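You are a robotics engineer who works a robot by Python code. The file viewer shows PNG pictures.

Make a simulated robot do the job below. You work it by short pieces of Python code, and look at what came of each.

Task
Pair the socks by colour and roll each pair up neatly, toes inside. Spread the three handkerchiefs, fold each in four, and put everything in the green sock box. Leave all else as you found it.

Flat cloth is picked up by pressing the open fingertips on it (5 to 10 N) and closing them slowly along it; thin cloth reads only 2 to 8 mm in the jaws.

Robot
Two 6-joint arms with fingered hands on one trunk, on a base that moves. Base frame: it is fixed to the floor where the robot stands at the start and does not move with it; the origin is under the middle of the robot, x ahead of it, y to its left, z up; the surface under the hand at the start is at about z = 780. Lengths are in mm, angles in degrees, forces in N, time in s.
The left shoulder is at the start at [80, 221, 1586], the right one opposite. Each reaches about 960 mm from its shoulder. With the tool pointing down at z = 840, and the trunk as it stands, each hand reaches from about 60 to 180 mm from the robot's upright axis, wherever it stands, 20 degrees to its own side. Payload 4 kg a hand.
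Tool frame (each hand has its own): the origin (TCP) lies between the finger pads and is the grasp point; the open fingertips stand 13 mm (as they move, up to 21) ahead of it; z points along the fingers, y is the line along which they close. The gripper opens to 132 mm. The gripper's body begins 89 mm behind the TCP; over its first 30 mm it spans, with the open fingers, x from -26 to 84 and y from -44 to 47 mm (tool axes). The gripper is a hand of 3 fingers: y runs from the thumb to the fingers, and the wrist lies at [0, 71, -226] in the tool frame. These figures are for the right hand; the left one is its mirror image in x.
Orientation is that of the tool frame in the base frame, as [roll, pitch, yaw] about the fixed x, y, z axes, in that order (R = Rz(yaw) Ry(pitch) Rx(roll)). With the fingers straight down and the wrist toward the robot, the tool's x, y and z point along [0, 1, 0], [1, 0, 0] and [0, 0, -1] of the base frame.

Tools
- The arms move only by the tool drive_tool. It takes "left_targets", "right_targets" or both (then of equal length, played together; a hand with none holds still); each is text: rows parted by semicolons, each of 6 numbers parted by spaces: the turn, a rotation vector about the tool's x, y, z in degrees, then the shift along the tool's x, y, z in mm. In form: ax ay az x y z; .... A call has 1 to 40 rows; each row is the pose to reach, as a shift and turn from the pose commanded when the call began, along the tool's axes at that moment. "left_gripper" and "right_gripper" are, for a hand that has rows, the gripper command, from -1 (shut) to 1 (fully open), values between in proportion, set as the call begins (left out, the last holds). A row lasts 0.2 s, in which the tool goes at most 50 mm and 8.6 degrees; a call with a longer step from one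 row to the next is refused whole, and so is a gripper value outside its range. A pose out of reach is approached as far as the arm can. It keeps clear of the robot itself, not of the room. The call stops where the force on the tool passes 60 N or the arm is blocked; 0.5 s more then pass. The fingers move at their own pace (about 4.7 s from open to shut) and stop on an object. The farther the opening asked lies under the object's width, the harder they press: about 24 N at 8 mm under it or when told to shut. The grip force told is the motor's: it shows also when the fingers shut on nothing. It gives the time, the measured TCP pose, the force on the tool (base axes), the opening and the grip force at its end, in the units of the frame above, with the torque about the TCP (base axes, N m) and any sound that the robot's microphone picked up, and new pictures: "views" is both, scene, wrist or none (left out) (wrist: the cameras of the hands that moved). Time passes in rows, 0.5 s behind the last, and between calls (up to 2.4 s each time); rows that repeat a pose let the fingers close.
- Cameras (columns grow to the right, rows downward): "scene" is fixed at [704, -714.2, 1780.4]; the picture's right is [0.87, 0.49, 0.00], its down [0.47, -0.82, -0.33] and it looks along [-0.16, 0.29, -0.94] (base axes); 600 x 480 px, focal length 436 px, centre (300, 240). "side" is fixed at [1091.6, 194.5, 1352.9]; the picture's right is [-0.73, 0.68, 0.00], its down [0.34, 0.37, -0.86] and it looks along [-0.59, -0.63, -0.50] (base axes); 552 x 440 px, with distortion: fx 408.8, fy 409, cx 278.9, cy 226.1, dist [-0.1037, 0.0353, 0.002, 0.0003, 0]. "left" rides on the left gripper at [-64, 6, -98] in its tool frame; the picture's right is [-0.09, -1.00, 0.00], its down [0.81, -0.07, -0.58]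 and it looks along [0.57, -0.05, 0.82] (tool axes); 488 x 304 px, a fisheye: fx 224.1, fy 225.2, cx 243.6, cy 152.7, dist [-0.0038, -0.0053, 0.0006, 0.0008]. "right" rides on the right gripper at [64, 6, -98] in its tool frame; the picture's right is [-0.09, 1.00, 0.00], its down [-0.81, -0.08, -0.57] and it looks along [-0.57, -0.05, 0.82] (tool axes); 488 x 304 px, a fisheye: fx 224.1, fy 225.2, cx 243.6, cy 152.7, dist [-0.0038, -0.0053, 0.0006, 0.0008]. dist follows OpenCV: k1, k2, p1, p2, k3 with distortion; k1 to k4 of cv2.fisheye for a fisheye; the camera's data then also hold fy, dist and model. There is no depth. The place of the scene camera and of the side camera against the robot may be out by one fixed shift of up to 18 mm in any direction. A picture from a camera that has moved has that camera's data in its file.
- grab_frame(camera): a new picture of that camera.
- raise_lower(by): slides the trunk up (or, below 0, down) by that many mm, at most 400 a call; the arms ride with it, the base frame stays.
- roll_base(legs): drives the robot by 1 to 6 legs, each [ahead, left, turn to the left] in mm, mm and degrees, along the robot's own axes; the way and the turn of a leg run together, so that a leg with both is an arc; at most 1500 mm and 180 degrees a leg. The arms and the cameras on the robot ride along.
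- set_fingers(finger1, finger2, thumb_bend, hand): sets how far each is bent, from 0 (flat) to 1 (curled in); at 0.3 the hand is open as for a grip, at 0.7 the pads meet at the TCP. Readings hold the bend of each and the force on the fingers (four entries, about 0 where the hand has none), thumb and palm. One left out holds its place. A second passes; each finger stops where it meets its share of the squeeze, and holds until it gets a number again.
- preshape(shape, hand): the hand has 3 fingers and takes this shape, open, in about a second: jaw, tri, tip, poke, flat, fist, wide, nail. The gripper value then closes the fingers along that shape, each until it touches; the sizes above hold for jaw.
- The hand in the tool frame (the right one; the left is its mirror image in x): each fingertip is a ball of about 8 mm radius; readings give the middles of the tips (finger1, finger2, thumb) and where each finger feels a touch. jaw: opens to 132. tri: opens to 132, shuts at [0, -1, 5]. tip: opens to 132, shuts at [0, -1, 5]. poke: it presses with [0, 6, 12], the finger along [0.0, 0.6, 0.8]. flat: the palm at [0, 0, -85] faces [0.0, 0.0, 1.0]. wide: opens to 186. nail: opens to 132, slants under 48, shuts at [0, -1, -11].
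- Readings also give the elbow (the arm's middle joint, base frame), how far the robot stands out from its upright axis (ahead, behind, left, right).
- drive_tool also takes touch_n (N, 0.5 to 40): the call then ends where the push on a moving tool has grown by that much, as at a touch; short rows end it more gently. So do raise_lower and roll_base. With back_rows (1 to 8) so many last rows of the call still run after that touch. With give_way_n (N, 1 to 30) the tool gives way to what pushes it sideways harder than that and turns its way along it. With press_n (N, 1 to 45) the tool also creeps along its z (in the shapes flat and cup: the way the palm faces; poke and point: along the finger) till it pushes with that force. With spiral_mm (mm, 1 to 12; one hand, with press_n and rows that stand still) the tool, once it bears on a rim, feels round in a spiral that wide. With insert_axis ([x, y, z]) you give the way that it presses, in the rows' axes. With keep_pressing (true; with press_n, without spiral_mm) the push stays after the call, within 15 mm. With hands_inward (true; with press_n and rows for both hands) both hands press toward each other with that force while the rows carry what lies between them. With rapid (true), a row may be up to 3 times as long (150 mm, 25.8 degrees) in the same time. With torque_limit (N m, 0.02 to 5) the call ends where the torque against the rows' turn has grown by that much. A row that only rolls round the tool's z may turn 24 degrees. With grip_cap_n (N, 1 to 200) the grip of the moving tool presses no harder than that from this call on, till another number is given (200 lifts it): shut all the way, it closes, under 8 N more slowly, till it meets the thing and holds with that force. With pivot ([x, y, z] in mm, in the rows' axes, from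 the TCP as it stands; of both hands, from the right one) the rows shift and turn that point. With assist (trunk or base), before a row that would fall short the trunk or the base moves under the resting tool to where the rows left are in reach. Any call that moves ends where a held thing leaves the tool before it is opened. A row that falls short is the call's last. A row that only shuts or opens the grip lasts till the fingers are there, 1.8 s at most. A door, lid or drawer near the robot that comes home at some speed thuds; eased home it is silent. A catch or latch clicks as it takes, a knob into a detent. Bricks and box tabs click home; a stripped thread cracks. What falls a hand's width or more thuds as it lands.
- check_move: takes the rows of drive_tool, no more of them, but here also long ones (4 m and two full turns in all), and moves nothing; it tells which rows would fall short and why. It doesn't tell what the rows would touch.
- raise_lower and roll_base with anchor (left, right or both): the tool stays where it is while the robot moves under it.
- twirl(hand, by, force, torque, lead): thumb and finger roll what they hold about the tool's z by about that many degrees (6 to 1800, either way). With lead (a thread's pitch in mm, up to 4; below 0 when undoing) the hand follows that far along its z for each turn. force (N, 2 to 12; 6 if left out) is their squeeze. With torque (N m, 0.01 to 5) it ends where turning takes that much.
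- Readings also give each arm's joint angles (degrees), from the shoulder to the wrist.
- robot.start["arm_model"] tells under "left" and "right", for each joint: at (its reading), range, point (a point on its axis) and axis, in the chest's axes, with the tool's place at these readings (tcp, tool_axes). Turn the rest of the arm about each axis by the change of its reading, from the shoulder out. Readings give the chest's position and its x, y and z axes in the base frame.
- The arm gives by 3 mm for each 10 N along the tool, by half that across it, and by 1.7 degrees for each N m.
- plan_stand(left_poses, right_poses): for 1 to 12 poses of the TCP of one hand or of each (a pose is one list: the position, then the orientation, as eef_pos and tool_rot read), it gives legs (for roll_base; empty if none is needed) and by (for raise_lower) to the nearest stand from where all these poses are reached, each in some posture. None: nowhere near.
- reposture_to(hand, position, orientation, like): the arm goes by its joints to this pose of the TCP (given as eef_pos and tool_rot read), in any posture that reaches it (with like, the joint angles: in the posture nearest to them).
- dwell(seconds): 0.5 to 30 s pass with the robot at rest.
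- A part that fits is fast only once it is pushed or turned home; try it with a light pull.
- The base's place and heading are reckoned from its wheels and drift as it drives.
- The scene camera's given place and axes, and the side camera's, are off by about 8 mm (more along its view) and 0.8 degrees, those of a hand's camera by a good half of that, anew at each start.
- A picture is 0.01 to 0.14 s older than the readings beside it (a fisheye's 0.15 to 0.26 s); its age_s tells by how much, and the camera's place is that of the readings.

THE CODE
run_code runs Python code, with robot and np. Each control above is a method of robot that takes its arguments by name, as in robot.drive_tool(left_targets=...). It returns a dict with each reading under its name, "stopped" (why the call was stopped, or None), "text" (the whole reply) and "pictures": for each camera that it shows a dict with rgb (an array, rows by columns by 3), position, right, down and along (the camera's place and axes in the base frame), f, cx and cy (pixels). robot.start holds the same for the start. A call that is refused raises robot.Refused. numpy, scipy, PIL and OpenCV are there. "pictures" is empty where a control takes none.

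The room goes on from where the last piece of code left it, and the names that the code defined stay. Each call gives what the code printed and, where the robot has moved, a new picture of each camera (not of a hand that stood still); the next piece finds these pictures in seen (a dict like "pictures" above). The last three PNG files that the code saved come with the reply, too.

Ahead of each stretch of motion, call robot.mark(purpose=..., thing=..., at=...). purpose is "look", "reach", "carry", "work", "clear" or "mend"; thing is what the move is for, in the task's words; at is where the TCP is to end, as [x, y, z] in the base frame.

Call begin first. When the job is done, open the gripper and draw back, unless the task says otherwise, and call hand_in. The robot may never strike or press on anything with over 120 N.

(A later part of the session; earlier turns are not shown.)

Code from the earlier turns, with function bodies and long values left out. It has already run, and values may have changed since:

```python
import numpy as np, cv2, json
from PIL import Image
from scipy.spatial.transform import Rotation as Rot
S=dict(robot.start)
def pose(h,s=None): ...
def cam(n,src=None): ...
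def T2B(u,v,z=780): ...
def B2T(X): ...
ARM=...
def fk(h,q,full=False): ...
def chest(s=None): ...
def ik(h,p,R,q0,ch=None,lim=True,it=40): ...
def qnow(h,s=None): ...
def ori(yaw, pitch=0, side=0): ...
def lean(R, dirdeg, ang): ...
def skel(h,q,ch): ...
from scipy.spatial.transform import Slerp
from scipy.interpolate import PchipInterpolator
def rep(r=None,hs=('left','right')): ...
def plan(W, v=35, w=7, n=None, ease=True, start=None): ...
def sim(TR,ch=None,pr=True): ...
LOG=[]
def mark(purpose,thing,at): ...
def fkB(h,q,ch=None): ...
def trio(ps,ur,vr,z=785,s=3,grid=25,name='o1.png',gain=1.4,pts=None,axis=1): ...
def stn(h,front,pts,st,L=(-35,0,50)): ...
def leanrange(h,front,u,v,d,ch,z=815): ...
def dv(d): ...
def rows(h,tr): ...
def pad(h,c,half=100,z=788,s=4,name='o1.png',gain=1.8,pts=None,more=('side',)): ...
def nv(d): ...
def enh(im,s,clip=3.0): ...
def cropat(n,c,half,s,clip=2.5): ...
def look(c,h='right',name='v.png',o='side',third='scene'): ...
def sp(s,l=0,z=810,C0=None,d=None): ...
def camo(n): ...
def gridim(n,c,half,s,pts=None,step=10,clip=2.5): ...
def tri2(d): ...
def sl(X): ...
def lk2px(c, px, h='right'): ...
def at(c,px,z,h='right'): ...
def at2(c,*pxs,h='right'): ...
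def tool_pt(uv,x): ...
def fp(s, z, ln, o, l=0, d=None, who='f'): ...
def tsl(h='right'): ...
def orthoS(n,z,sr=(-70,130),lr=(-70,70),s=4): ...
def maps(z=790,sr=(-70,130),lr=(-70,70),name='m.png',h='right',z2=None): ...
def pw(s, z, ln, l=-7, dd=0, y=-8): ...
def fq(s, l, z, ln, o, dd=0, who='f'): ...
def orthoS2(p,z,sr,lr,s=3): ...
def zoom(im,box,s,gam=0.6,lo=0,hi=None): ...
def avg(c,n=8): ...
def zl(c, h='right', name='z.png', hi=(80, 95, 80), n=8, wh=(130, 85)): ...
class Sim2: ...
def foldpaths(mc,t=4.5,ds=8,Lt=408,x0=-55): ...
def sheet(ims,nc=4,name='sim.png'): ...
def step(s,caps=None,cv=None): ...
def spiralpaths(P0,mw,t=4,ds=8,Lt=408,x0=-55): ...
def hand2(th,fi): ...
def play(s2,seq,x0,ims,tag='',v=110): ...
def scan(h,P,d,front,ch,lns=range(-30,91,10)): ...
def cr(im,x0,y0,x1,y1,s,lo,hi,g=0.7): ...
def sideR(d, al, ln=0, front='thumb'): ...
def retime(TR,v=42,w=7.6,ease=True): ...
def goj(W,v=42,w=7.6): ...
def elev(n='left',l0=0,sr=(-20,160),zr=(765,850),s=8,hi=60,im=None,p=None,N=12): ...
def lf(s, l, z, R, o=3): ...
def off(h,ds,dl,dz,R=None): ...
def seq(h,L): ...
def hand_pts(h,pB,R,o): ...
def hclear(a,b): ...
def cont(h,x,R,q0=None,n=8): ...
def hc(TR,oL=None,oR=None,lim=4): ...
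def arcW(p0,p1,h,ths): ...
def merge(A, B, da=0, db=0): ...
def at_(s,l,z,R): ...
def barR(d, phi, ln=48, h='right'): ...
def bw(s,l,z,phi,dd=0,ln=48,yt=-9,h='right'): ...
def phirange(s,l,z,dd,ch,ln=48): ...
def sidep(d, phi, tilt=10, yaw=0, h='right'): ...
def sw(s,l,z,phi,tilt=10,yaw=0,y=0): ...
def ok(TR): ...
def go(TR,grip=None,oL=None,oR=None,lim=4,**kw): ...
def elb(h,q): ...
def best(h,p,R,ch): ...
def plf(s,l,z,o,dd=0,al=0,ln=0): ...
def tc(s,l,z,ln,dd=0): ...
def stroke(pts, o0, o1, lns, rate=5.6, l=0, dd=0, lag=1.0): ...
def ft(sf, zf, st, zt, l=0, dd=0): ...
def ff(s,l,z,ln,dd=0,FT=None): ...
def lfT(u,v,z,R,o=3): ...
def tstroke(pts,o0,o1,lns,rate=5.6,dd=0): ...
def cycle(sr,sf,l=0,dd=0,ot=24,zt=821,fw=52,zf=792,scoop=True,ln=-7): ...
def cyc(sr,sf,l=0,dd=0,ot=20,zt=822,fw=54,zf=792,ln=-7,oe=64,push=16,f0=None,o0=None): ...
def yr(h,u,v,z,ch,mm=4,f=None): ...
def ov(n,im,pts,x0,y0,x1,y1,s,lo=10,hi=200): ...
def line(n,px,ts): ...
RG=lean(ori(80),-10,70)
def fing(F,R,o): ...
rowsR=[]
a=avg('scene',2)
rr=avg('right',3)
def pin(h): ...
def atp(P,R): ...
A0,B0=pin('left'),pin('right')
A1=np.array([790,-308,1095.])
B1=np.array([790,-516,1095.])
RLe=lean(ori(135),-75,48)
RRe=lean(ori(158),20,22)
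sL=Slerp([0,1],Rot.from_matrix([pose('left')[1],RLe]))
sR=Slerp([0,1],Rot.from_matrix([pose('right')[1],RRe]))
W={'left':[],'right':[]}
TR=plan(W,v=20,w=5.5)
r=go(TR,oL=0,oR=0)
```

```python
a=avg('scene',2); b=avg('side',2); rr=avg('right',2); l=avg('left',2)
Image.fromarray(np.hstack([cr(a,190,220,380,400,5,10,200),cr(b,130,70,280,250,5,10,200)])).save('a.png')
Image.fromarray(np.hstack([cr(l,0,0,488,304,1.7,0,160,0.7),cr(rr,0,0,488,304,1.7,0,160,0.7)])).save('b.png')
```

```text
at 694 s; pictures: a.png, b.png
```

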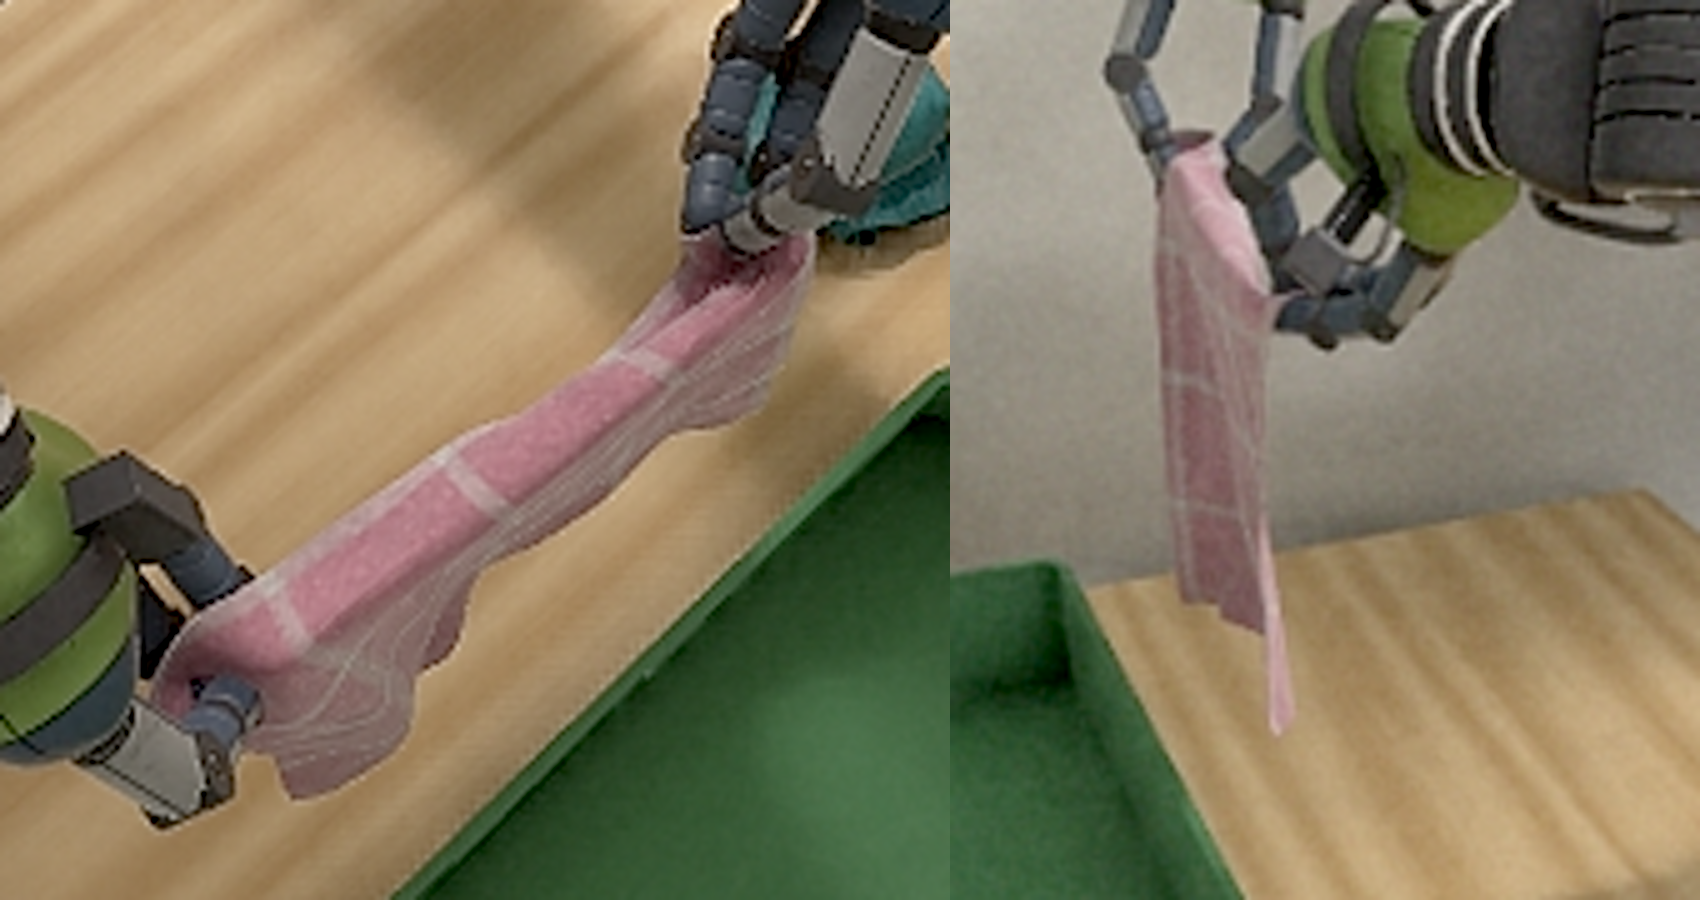

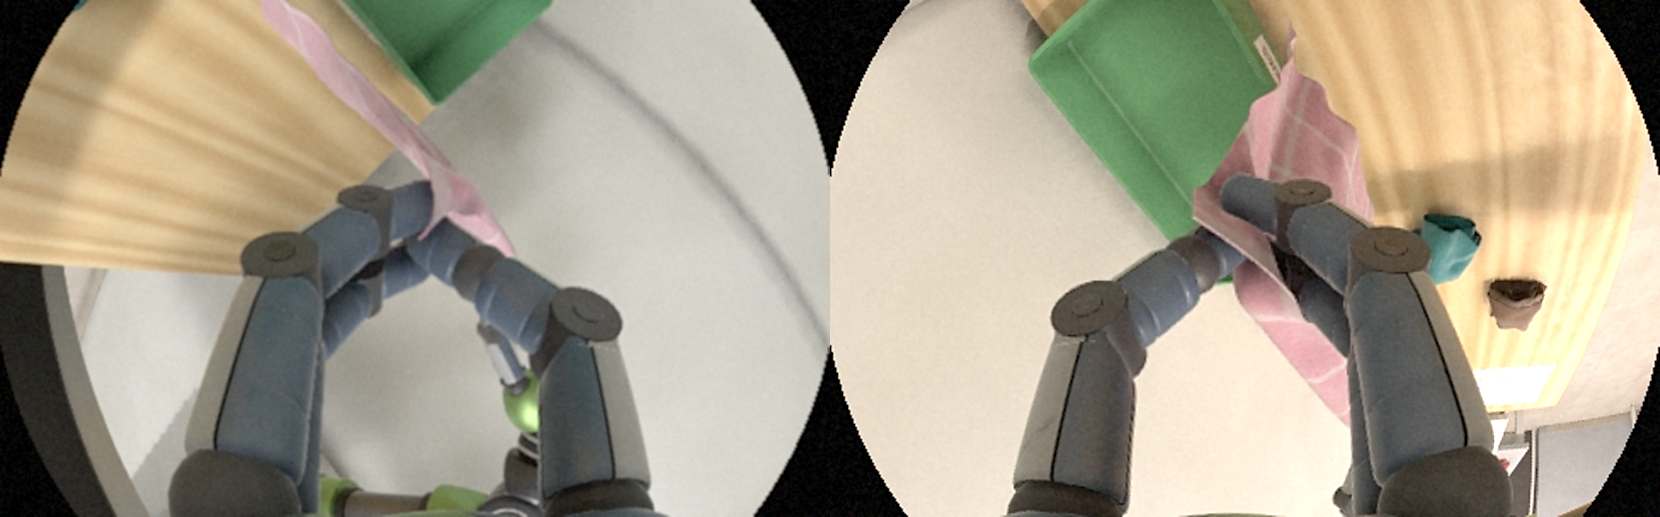

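```python
RLf=lean(ori(125),-45,36); RRf=lean(ori(160),5,32)
sL=Slerp([0,1],Rot.from_matrix([pose('left')[1],RLf])); sR=Slerp([0,1],Rot.from_matrix([pose('right')[1],RRf]))
path=[(818,1062,0.05),(812,1032,0.12),(770,1000,0.25),(715,958,0.4),(655,903,0.58),(595,846,0.8),(560,815,0.95),(545,805,1)]
W={'left':[atp((u,-308,z),sL(t).as_matrix()) for u,z,t in path],'right':[atp((u,-518,z),sR(t).as_matrix()) for u,z,t in path]}
TR=plan(W,v=20,w=5.5)
mark('work','pink handkerchief',(545,-518,805))
r=go(TR,oL=0,oR=0); rep(r,['left','right'])
a=avg('scene',2); b=avg('side',2); rr=avg('right',2); l=avg('left',2)
trio([dict(camo('scene'),rgb=a.astype('u1')),dict(camo('side'),rgb=b.astype('u1'))],(480,860),(-600,-230),z=783,s=2.2,grid=50,gain=1.3)
```

```text
hand gap [168, 168, 168, 168, 168, 168, 168, 168, 168, 168, 168, 168, 168, 168, 168, 168, 168, 168, 168, 168, 167, 166, 165, 164, 163] lowest 788
sim left 25 rows, err 0.3 margins [77. 42. 49. 35. 59. 40.] end [-30. -24.  81. 129. -27.  36.]
sim right 25 rows, err 0.3 margins [87. 32. 30. 54. 54. 22.] end [ -20.  -34.   89. -110.  -32.  -41.]
arm clearance 212
  > left joints allow a turn about the tool's z of: [320.0, -10.0]
  > right joints allow a turn about the tool's z of: [200.0, -10.0]
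  > the right forearm leant on something, up to 13 N
left T [ 544.2 -306.1  808.1] yaw 123 z [ 0.41 -0.42 -0.81] F [-0.2  1.  -0.7] open 0.0 grip 24.8 tips [[-12.3, 0.8, 5.2], [11.2, 3.2, 5.1], [-0.5, -4.0, 1.7]] ff [0.0, 0.0, 0.0, 0.0, 0.0, 0.1] q [-29. -24.  81. 128. -28.  37.]
right T [ 541.4 -518.1  809. ] yaw 156 z [ 0.52  0.05 -0.85] F [-0.4  1.   0.2] open 0.0 grip 23.6 tips [[12.1, 2.4, 6.2], [-11.6, 5.0, 4.9], [-0.5, -3.1, 4.1]] ff [0.0, 0.1, 0.0, 0.0, 0.1, 0.0] q [ -21.  -34.   89. -109.  -32.  -42.]
t 700.0 chest [ 210. -310. 1527.] [112.0, -360.5, -17.5]
at 700 s; pictures: scene, right, left, side, o1.png
```

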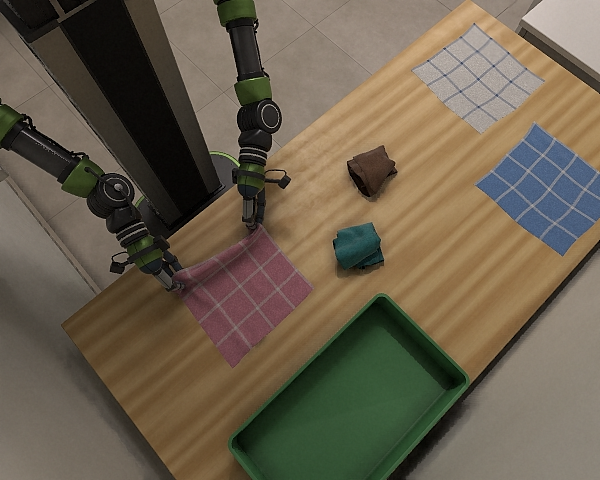

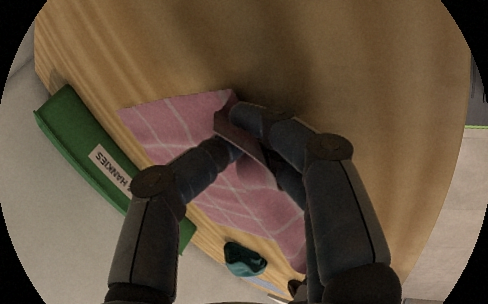

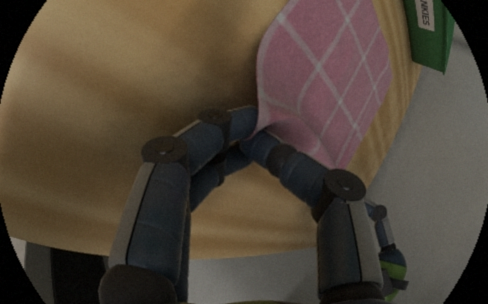

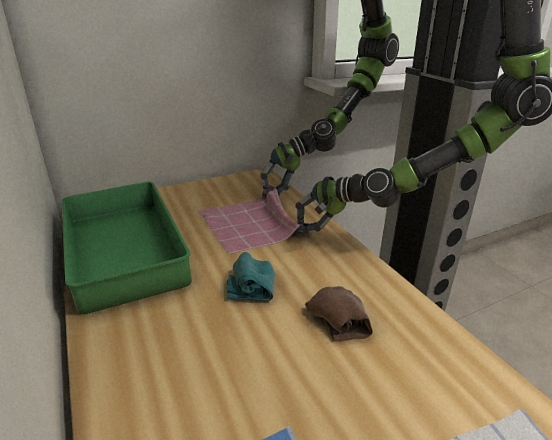

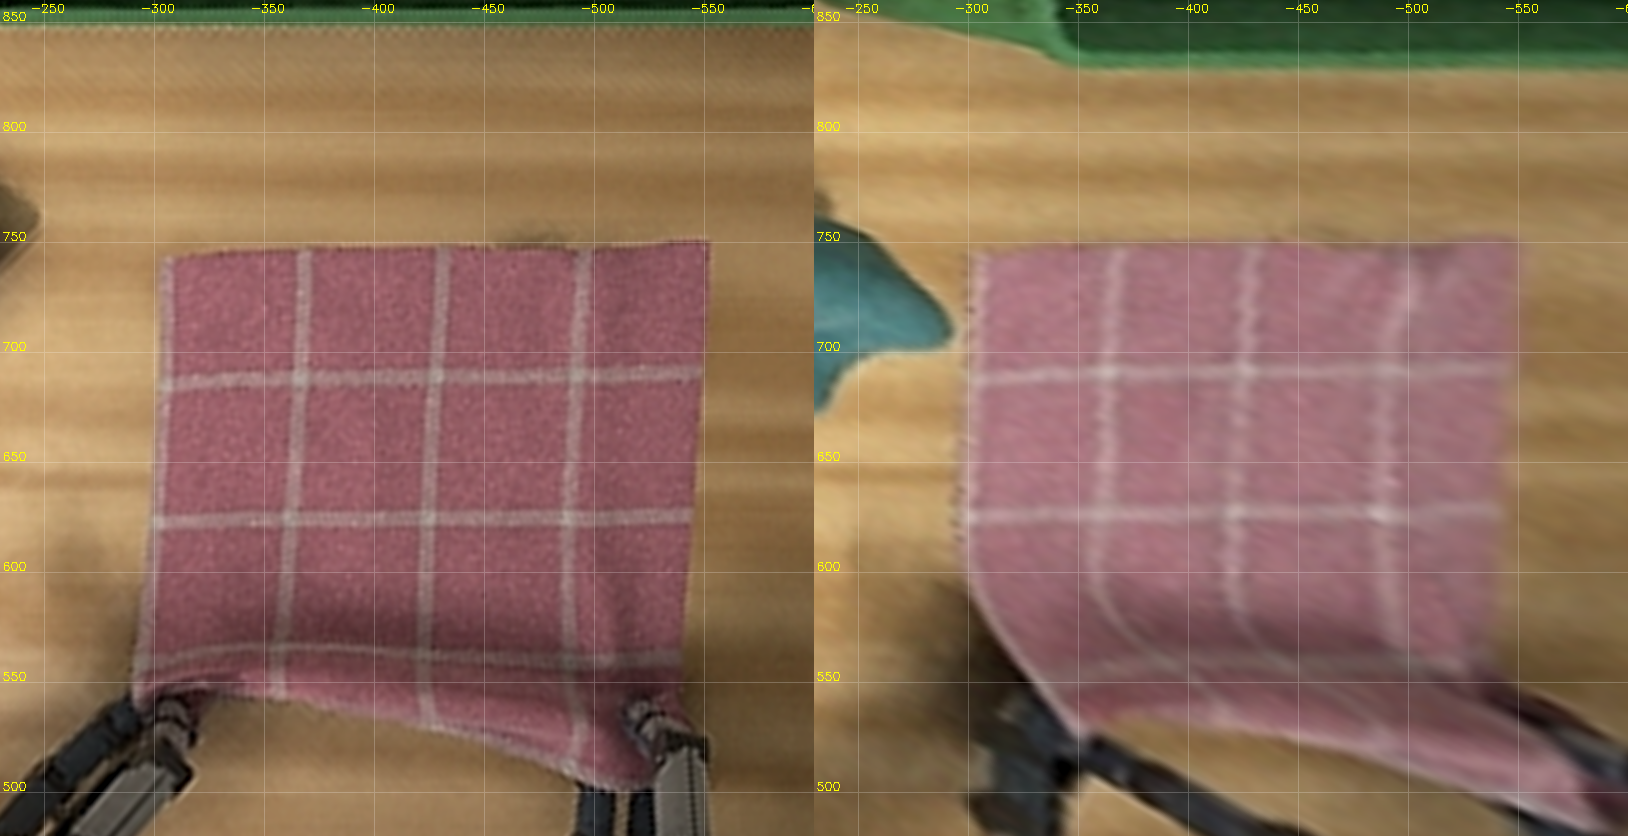

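```python
print(B2T(np.array(S['right_elbow'])),B2T(np.array(S['left_elbow'])), S['stands out'])
print(LOG[-1][:600])
Image.fromarray(np.hstack([cr(avg('scene',2),0,0,260,330,3,10,220),cr(avg('side',2),260,0,520,330,3,10,220)])).save('a.png')
```

```text
[ 124.04634478 -594.42535641 1194.        ] [ 189.45847382  -32.94672514 1169.        ] [360.0, 290.0, 360.0, 350.0]
clock: 700.0
left_eef_pos: [433.3, -449.6, 808.1]
left_tool_rot: [-144.4, 5.7, -159.9]
left_ft_force: [0.1, 1.0, -0.7]
left_wrist_torque: [-0.23, 0.01, -0.06]
left_opening: 0.0
left_finger_force: 24.8
left_shape: jaw
left_bend: [0.72, 0.72, 0.73]
left_finger forces: [0.0, 0.0, 0.0, 0.0, 0.0, 0.1]
left_fingertips: [[-12.3, 0.8, 5.2], [11.2, 3.2, 5.1], [-0.5, -4.0, 1.7]]
left_joint angles: [-29.2, -24.1, 0.0, 80.9, 127.7, -27.6, 37.2]
left_elbow: [172.0, -86.0, 1169.0]
right_eef_pos: [369.7, -651.8, 809.0]
right_tool_rot: [-150.7, 12.8, -123.3]
right_ft_force: [-0.1, 1.1, 0.2]
right_wrist_torque
at 700 s; pictures: a.png
```

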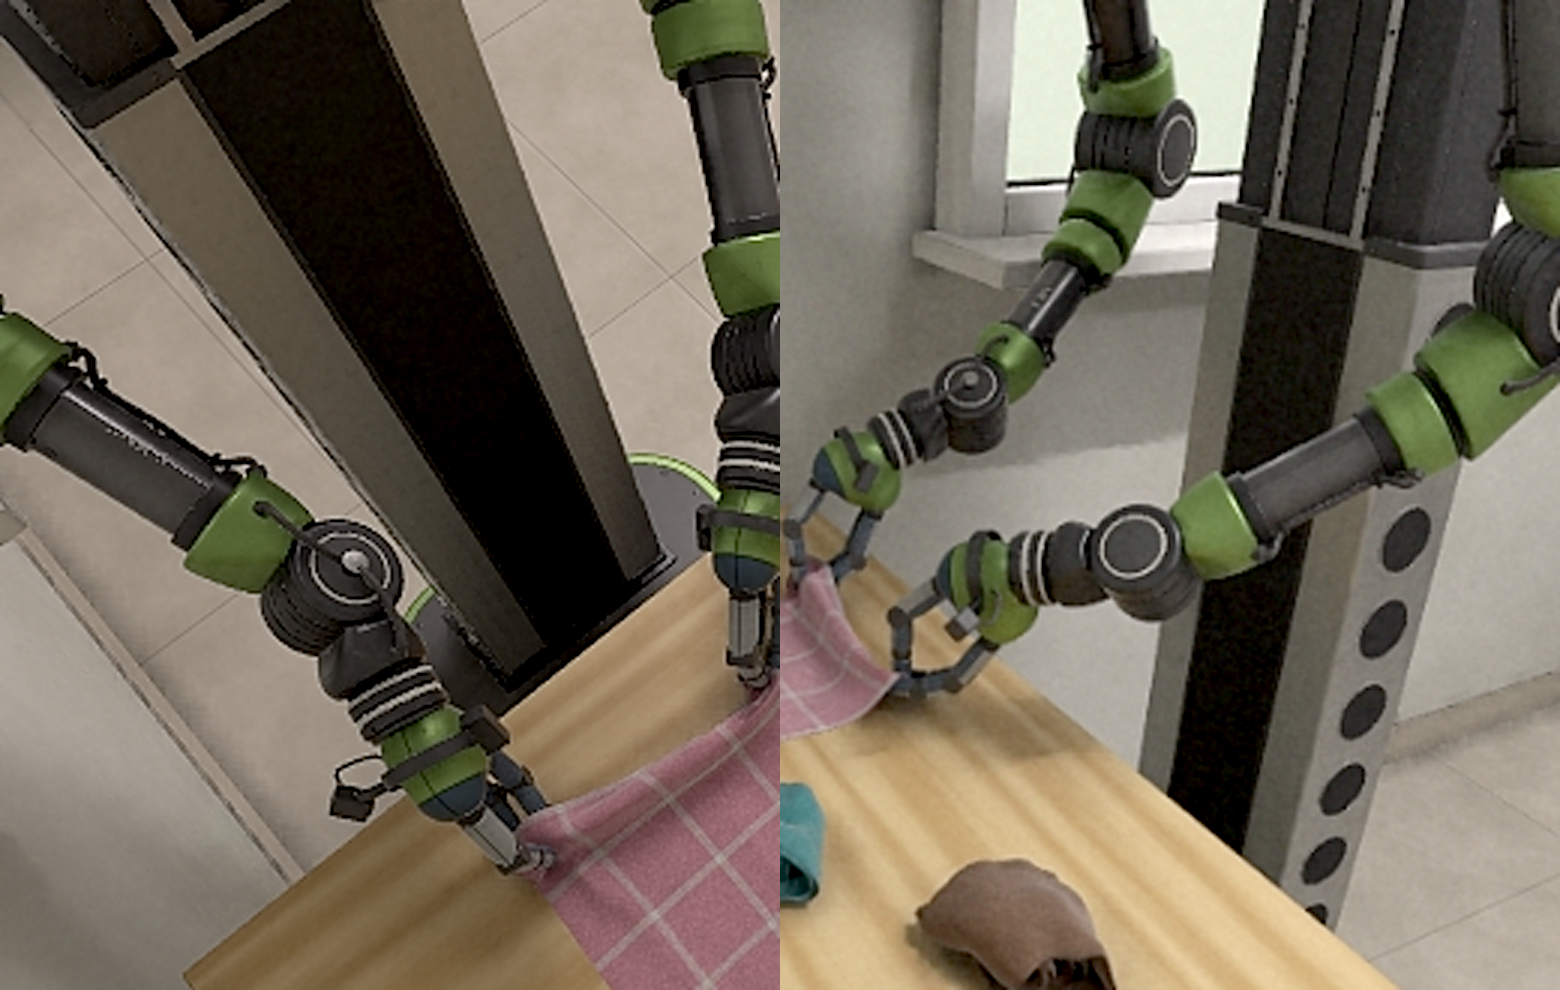

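```python
W={'left':[atp((534,-306,802),lean(ori(127),-45,32)),atp((515,-300,803),lean(ori(130),-45,24)),atp((492,-296,822),lean(ori(138),-45,12)),atp((488,-305,858),ori(145))],
   'right':[atp((534,-519,802),lean(ori(160),5,28)),atp((514,-521,803),lean(ori(160),5,21)),atp((488,-523,822),lean(ori(160),5,10)),atp((486,-523,858),ori(160))]}
TR=plan(W,v=9,w=4)
mark('clear','pink handkerchief',(486,-523,858))
r=go(TR,grip={'left':36,'right':36},oL=20,oR=20); rep(r,['left','right'])
a=avg('scene',3); b=avg('side',3); rr=avg('right',2); l=avg('left',2)
trio([dict(camo('scene'),rgb=a.astype('u1')),dict(camo('side'),rgb=b.astype('u1'))],(450,800),(-600,-250),z=782,s=2.3,grid=50,gain=1.3)
```

```text
hand gap [161, 162, 163, 165, 166, 167, 168, 163, 155, 147, 137, 128, 119, 115] lowest 782
left hand would fall short: row 6, 7, 8, 9, 10, 11, 12, 13, 14 (row 6: the arm can't take that pose from this posture; short by 6.0 mm and 3.0 degrees; another posture of the arm reaches the last pose; with assist the robot looks for a place from which the rows are in reach)
left fingertips at the last pose, as now bent (base frame): [[388.0, -424.0, 857.0], [368.0, -437.0, 857.0], [382.0, -435.0, 860.0]]
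right fingertips at the last pose, as now bent (base frame): [[307.0, -650.0, 856.0], [319.0, -629.0, 857.0], [318.0, -643.0, 858.0]]
Traceback (most recent call last):
  File "code293", line 6, in <module>
    r=go(TR,grip={'left':36,'right':36},oL=20,oR=20); rep(r,['left','right'])
  File "code171", line 8, in go
    if not ok(TR): raise Exception('check_move objects')
                   ^^^^^^^^^^^^^^^^^^^^^^^^^^^^^^^^^^^^^
Exception: check_move objects
at 700 s; pictures: scene, side
```

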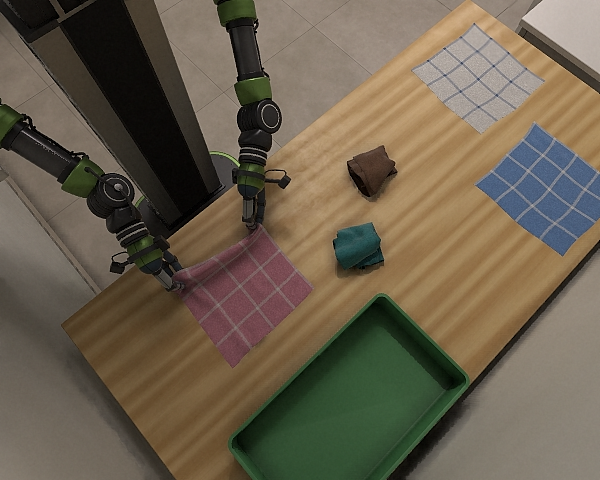

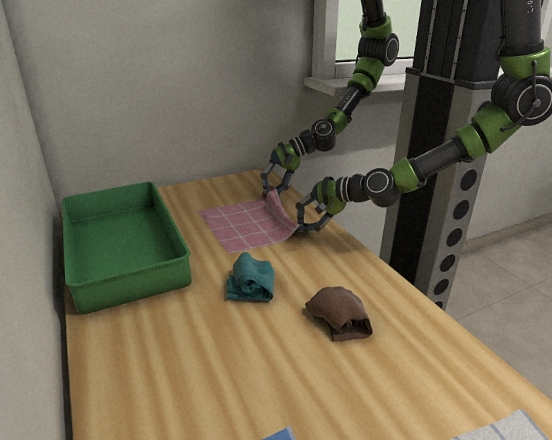

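```python
ch=chest()
def yr2(h,P,ch,f=None,sg=1):
    o=[]
    for y in range(30,220,10):
        m,q=best(h,T2B(*P),f(y) if f else ori(y),ch)
        if m>3 and (np.sign(q[3])==sg or abs(q[3])<30) : o.append((y,round(q[3]),round(q[5])))
    return o
for P in[(490,-305,858),(520,-318,798),(630,-318,900),(735,-320,810)]: print('L',P,yr2('left',P,ch))
for P in[(490,-525,858),(520,-525,798),(630,-525,900),(735,-530,810)]: print('R',P,yr2('right',P,ch,sg=-1))
```

```text
L (490, -305, 858) [(30, 36, 67), (40, 38, 74), (50, 40, 82), (60, 40, 89), (70, 40, 97), (80, 39, 105), (90, 36, 115), (100, 31, 126), (110, 25, 140), (120, 15, 156), (140, -9, -166), (150, -20, -149), (160, -28, -134)]
L (520, -318, 798) [(30, 35, 60), (40, 38, 67), (50, 40, 74), (60, 41, 82), (70, 42, 90), (80, 41, 98), (90, 40, 107), (100, 36, 118), (110, 30, 132), (120, 20, 149), (130, 7, 169), (150, -20, -149), (160, -30, -132)]
L (630, -318, 900) [(30, 35, 62), (40, 37, 71), (50, 39, 78), (60, 40, 86), (70, 40, 94), (80, 39, 102), (90, 37, 111), (100, 34, 120), (110, 29, 131), (120, 23, 143), (130, 15, 156), (160, -13, -159), (170, -21, -145), (180, -28, -133)]
L (735, -320, 810) [(50, 38, 56), (60, 40, 65), (70, 42, 74), (80, 43, 83), (90, 43, 92), (100, 42, 101), (110, 39, 112), (120, 34, 124), (130, 26, 138), (140, 16, 156), (160, -10, -165), (170, -22, -147)]
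R (490, -525, 858) [(60, -29, -48), (70, -32, -55), (80, -35, -62), (90, -37, -69), (100, -39, -76), (110, -40, -83), (120, -41, -90), (130, -40, -98), (140, -39, -107), (150, -35, -118), (160, -29, -133), (170, -18, -152), (190, 14, 159), (200, 26, 139)]
R (520, -525, 798) [(30, -15, -23), (40, -20, -31), (50, -24, -38), (60, -28, -45), (70, -32, -52), (80, -35, -59), (90, -37, -66), (100, -40, -72), (110, -41, -79), (120, -42, -87), (130, -42, -95), (140, -41, -104), (150, -38, -115), (160, -31, -130), (170, -20, -151), (190, 15, 157), (200, 29, 136)]
R (630, -525, 900) [(70, -36, -66), (80, -38, -74), (90, -39, -82), (100, -40, -89), (110, -40, -97), (120, -38, -105), (130, -36, -114), (140, -32, -124), (150, -27, -135), (160, -20, -148), (170, -11, -163), (190, 9, 166), (200, 19, 151), (210, 26, 137)]
R (735, -530, 810) [(30, -16, -23), (40, -22, -31), (50, -26, -40), (60, -31, -48), (70, -34, -56), (80, -37, -64), (90, -40, -72), (100, -41, -79), (110, -42, -88), (120, -41, -96), (130, -40, -106), (140, -36, -116), (150, -31, -129), (160, -23, -143), (170, -13, -161), (190, 13, 161), (200, 23, 144)]
at 700 s; pictures: none, as the robot has not moved
```

```python
from scipy.optimize import least_squares
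def flipq(q): q=np.array(q,float).copy(); q[3]=(q[3]+360)%360-180; q[4]=-q[4]; q[5]=(q[5]+360)%360-180; return q
def bestp(h,p,R,ch,sgn=-1):
    m,q=best(h,p,R,ch)
    if sgn<0 or m<-100: return m,q
    q,e,_=ik(h,p,R,flipq(q),ch,lim=False,it=30); q=(q+180)%360-180; rng=ARM[h]['rng']; mm=np.minimum(q-rng[:,0],rng[:,1]-q)
    return (min(mm.min(),abs(q[4])) if e<2 else -200),q
def wpath(h,pins,q1,fr):
    # pinch point follows pins (table), wrist joints go from now to q1 by fractions fr
    q0=ik(h,*pose(h),qnow(h),chest(),lim=False)[0]; out=[]; a=q0[:3].copy()
    for P,f in zip(pins,fr):
        w=q0[3:]+(q1[3:]-q0[3:])*f
        def res(x):
            p,R=fkB(h,np.r_[x,w]); return p+R@np.array([0,0,4.5])-T2B(*P)
        a=least_squares(res,a).x; out.append(fkB(h,np.r_[a,w]))
    return out
m,q1=bestp('left',T2B(492,-312,858),ori(178),ch,1); print(m,q1.round(), qnow('left').round())
n=16; ts=np.linspace(0,1,n+1)[1:]
def curve(pts,ts):
    pts=np.array(pts,float); d=np.r_[0,np.cumsum(np.linalg.norm(np.diff(pts,axis=0),axis=1))]; return PchipInterpolator(d/d[-1],pts)(ts)
te=ts**1.35
PL=curve([pin('left'),(534,-307,803),(515,-303,804),(495,-303,822),(492,-312,853.5)],te)
TL=wpath('left',PL,q1,te)
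for p,R in TL[::2]: print(B2T(p).round(),B2T(R[:,2]).round(2),round(np.degrees(np.arctan2(*B2T(R[:,1])[[1,0]]))))
PR=curve([pin('right'),(534,-519,803),(514,-521,804),(490,-523,822),(488,-525,853.5)],te)
sR=Slerp([0,1],Rot.from_matrix([pose('right')[1],ori(160)]))
TRr=[(T2B(*atp(P,sR(t).as_matrix())[0]),sR(t).as_matrix()) for P,t in zip(PR,te)]
TR={'left':TL,'right':TRr}; hc(TR,25,25,-99); print(sim(TR),ok(TR))
for P in[(520,-318,798),(630,-318,900),(735,-320,810)]: print([ (y,round(bestp('left',T2B(*P),ori(y),ch,1)[0])) for y in (165,175,185,200)])
```

```text
20.661851188682363 [-59. -18. 102. 143.  65.  68.] [-29. -24.  81. 128. -28.  37.]
[ 542. -306.  808.] [ 0.4  -0.41 -0.82] 124
[ 535. -306.  807.] [ 0.37 -0.36 -0.85] 127
[ 526. -304.  807.] [ 0.34 -0.31 -0.89] 132
[ 515. -302.  808.] [ 0.29 -0.25 -0.93] 137
[ 504. -302.  813.] [ 0.23 -0.19 -0.95] 142
[ 495. -302.  824.] [ 0.18 -0.13 -0.98] 150
[ 493. -304.  835.] [ 0.12 -0.07 -0.99] 160
[ 492. -309.  850.] [ 0.04 -0.02 -1.  ] 171
hand gap [160, 160, 161, 162, 164, 165, 167, 164, 159, 152, 145, 137, 128, 118, 106, 91] lowest 781
sim left 16 rows, err 0.3 margins [ 48.  40.  45.  21.  50. 104.] end [-59. -18. 102. 143.  65.  68.]
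sim right 16 rows, err 0.3 margins [87. 28. 35. 56. 70. 39.] end [ -13.  -35.  112.  -29.  -45. -133.]
arm clearance 191
True True
[(165, 17), (175, 22), (185, 25), (200, 26)]
[(165, 2), (175, 9), (185, 15), (200, 20)]
[(165, 0), (175, 10), (185, 18), (200, 24)]
at 700 s; pictures: scene, side
```

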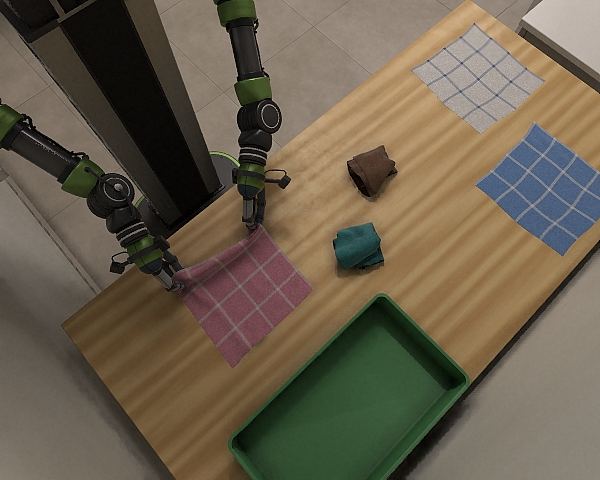

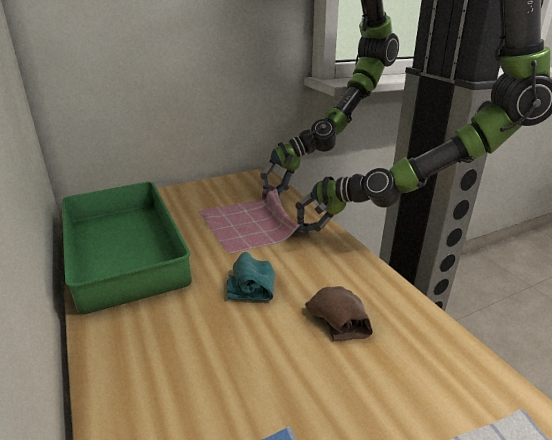

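```python
mark('clear','pink handkerchief',(488,-525,858))
r=go(TR,grip={'left':34,'right':34},oL=20,oR=20); rep(r,['left','right'])
a=avg('scene',3); b=avg('side',3); rr=avg('right',2); l=avg('left',2)
trio([dict(camo('scene'),rgb=a.astype('u1')),dict(camo('side'),rgb=b.astype('u1'))],(450,800),(-600,-250),z=782,s=2.3,grid=50,gain=1.3)
```

```text
hand gap [161, 162, 162, 163, 164, 166, 167, 164, 159, 152, 145, 137, 128, 118, 106, 91] lowest 783
sim left 16 rows, err 0.3 margins [ 48.  40.  45.  21.  50. 104.] end [-59. -18. 102. 143.  65.  68.]
sim right 16 rows, err 0.3 margins [87. 28. 35. 56. 70. 39.] end [ -13.  -35.  112.  -29.  -45. -133.]
arm clearance 191
  > left joints allow a turn about the tool's z of: [30.0, -80.0]
  > right joints allow a turn about the tool's z of: [110.0, -20.0]
  > the right forearm leant on something, up to 14 N
left T [ 492.2 -311.6  857.4] yaw 178 z [ 0. -0. -1.] F [-0.3  0.9 -0.5] open 34.6 grip 0.1 tips [[-11.8, 25.3, 5.4], [12.1, 25.1, 5.8], [0.3, -25.6, 4.2]] ff [0.0, 0.0, 0.0, 0.0, 0.1, 0.0] q [-59. -18. 102. 143.  64.  68.]
right T [ 489.4 -525.6  857.4] yaw 160 z [ 0.  0. -1.] F [0.6 0.7 0.1] open 36.0 grip 0.0 tips [[11.7, 25.4, 5.9], [-12.1, 24.7, 4.8], [0.2, -26.1, 4.1]] ff [0.0, 0.0, 0.1, 0.1, 0.1, 0.0] q [ -14.  -36.  112.  -30.  -45. -131.]
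t 704.8 chest [ 211. -312. 1527.] [112.0, -360.5, -17.5]
at 705 s; pictures: scene, right, left, side, o1.png
```

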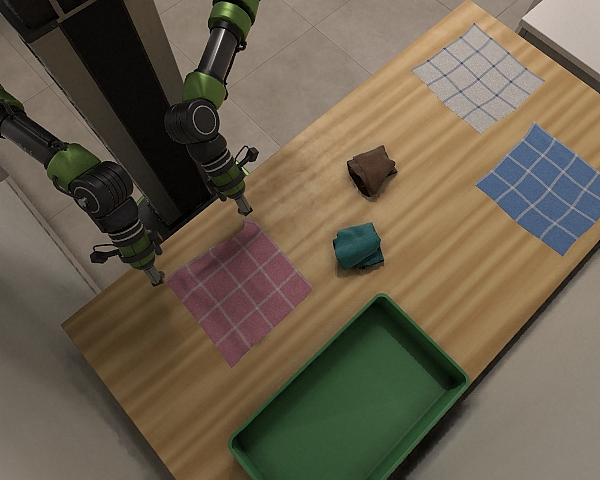

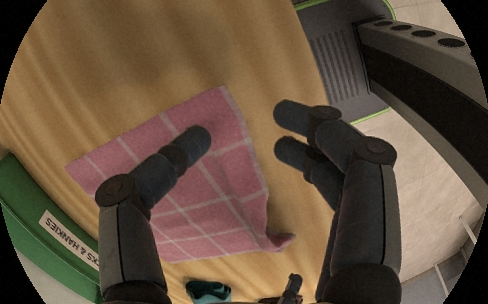

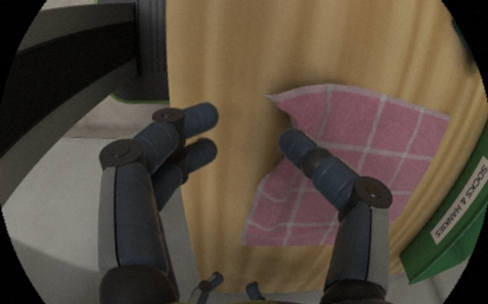

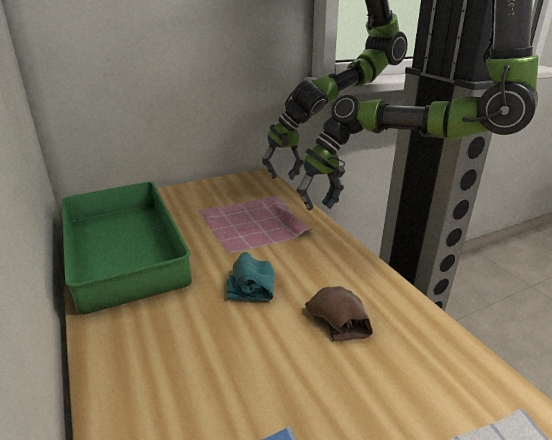

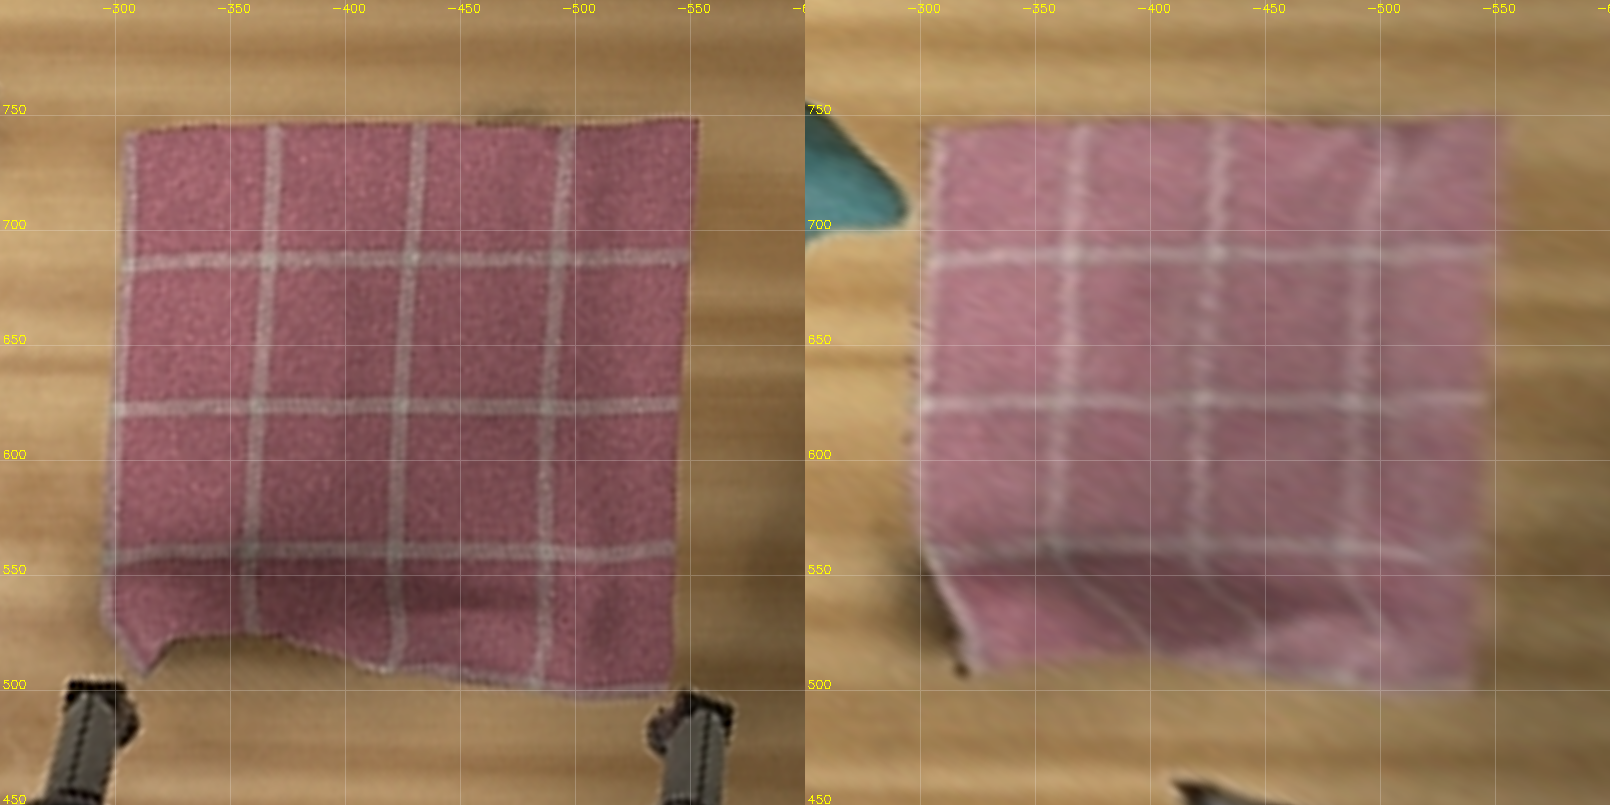

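```python
print(B2T(np.array(S['right_elbow'])), S['stands out'])
sk=np.array([B2T(x) for x in skel('right',qnow('right'),chest())]); print(sk[::3].round().tolist())
a=avg('scene',4); b=avg('side',4)
Image.fromarray(np.hstack([cr(a,0,40,200,290,4,10,220),cr(b,250,0,450,250,4,10,220)])).save('a.png')
for px in[(337,91),(305,80),(395,88)]:
    print(px,np.round(line('side',px,range(1200,1800,100))).tolist())
print(np.round(line('scene',(8,176),range(600,1100,60))).tolist())
```

```text
[ 107.1883659  -576.51422725 1200.        ] [350.0, 290.0, 360.0, 330.0]
[[286.0, -531.0, 1527.0], [196.0, -553.0, 1363.0], [105.0, -575.0, 1200.0], [210.0, -550.0, 1161.0], [367.0, -513.0, 1103.0], [431.0, -505.0, 1068.0], [464.0, -517.0, 1020.0], [487.0, -525.0, 988.0], [487.0, -525.0, 923.0], [487.0, -525.0, 858.0]]
(337, 91) [[340.0, -486.0, 1097.0], [285.0, -567.0, 1077.0], [230.0, -648.0, 1057.0], [175.0, -729.0, 1037.0], [120.0, -810.0, 1016.0], [65.0, -891.0, 996.0]]
(305, 80) [[414.0, -538.0, 1124.0], [365.0, -624.0, 1106.0], [316.0, -709.0, 1088.0], [268.0, -794.0, 1070.0], [219.0, -880.0, 1052.0], [170.0, -965.0, 1034.0]]
(395, 88) [[214.0, -392.0, 1114.0], [148.0, -465.0, 1096.0], [83.0, -538.0, 1077.0], [17.0, -611.0, 1058.0], [-48.0, -684.0, 1039.0], [-114.0, -758.0, 1020.0]]
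[[488.0, -566.0, 1306.0], [449.0, -574.0, 1261.0], [409.0, -582.0, 1217.0], [370.0, -591.0, 1172.0], [330.0, -599.0, 1128.0], [291.0, -607.0, 1084.0], [251.0, -615.0, 1039.0], [212.0, -624.0, 995.0], [172.0, -632.0, 950.0]]
at 705 s; pictures: a.png
```

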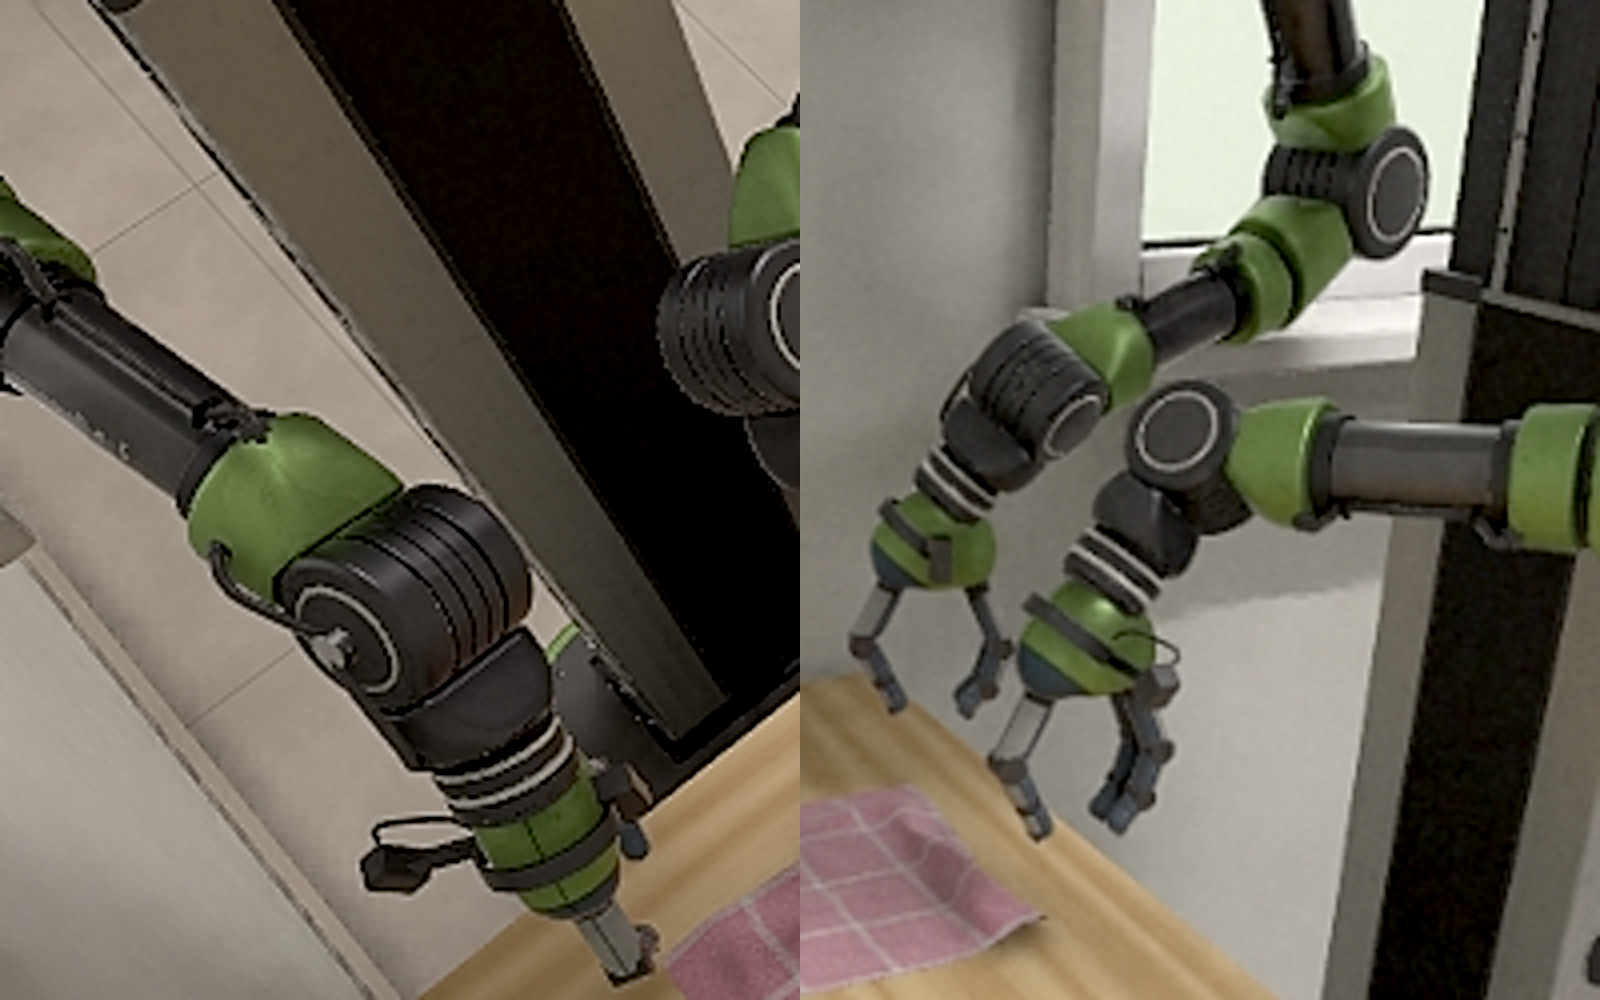

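```python
def sill(TR):
    if 'right' not in TR: return 999
    ch=chest(); q=qnow('right'); out=[]
    for p,R in TR['right']:
        q,e,m=ik('right',p,R,q,ch); _,_,ps,_=fk('right',q,True); ps=np.array(ps)@ch[1].T+ch[0]
        X=np.array([B2T(x) for x in np.vstack([np.linspace(ps[2],ps[3],4),np.linspace(ps[3],ps[4],8)])])
        d=np.linalg.norm(np.c_[np.maximum(X[:,0]-255,0),np.maximum(X[:,1]+612,0),np.maximum(X[:,2]-1062,0)+np.maximum(1025-X[:,2],0)],axis=1).min()-62; out.append(d)
    return round(min(out))
_go0=go
def go(TR,grip=None,oL=None,oR=None,lim=4,**kw):
    s=sill(TR)
    if s<200: print('sill gap',s)
    if s<12: raise Exception('sill')
    return _go0(TR,grip,oL,oR,lim,**kw)
print('now',sill({'right':[pose('right')]}),'pinch',sill({'right':[(T2B(520,-525,796),ori(165))]}),'was',sill({'right':[(T2B(541,-518,809),RRf)]}))
rr=avg('right',4); l=avg('left',4)
Image.fromarray(np.hstack([cr(l,220,60,420,260,4,10,150),cr(rr,130,70,330,270,4,10,150)])).save('b.png')
trio([dict(cam('left'),rgb=l.astype('u1')),dict(cam('right'),rgb=rr.astype('u1'))],(460,780),(-580,-270),z=782,s=2.6,grid=25,gain=1.6)
```

```text
now 34 pinch 21 was -6
at 705 s; pictures: b.png, o1.png
```

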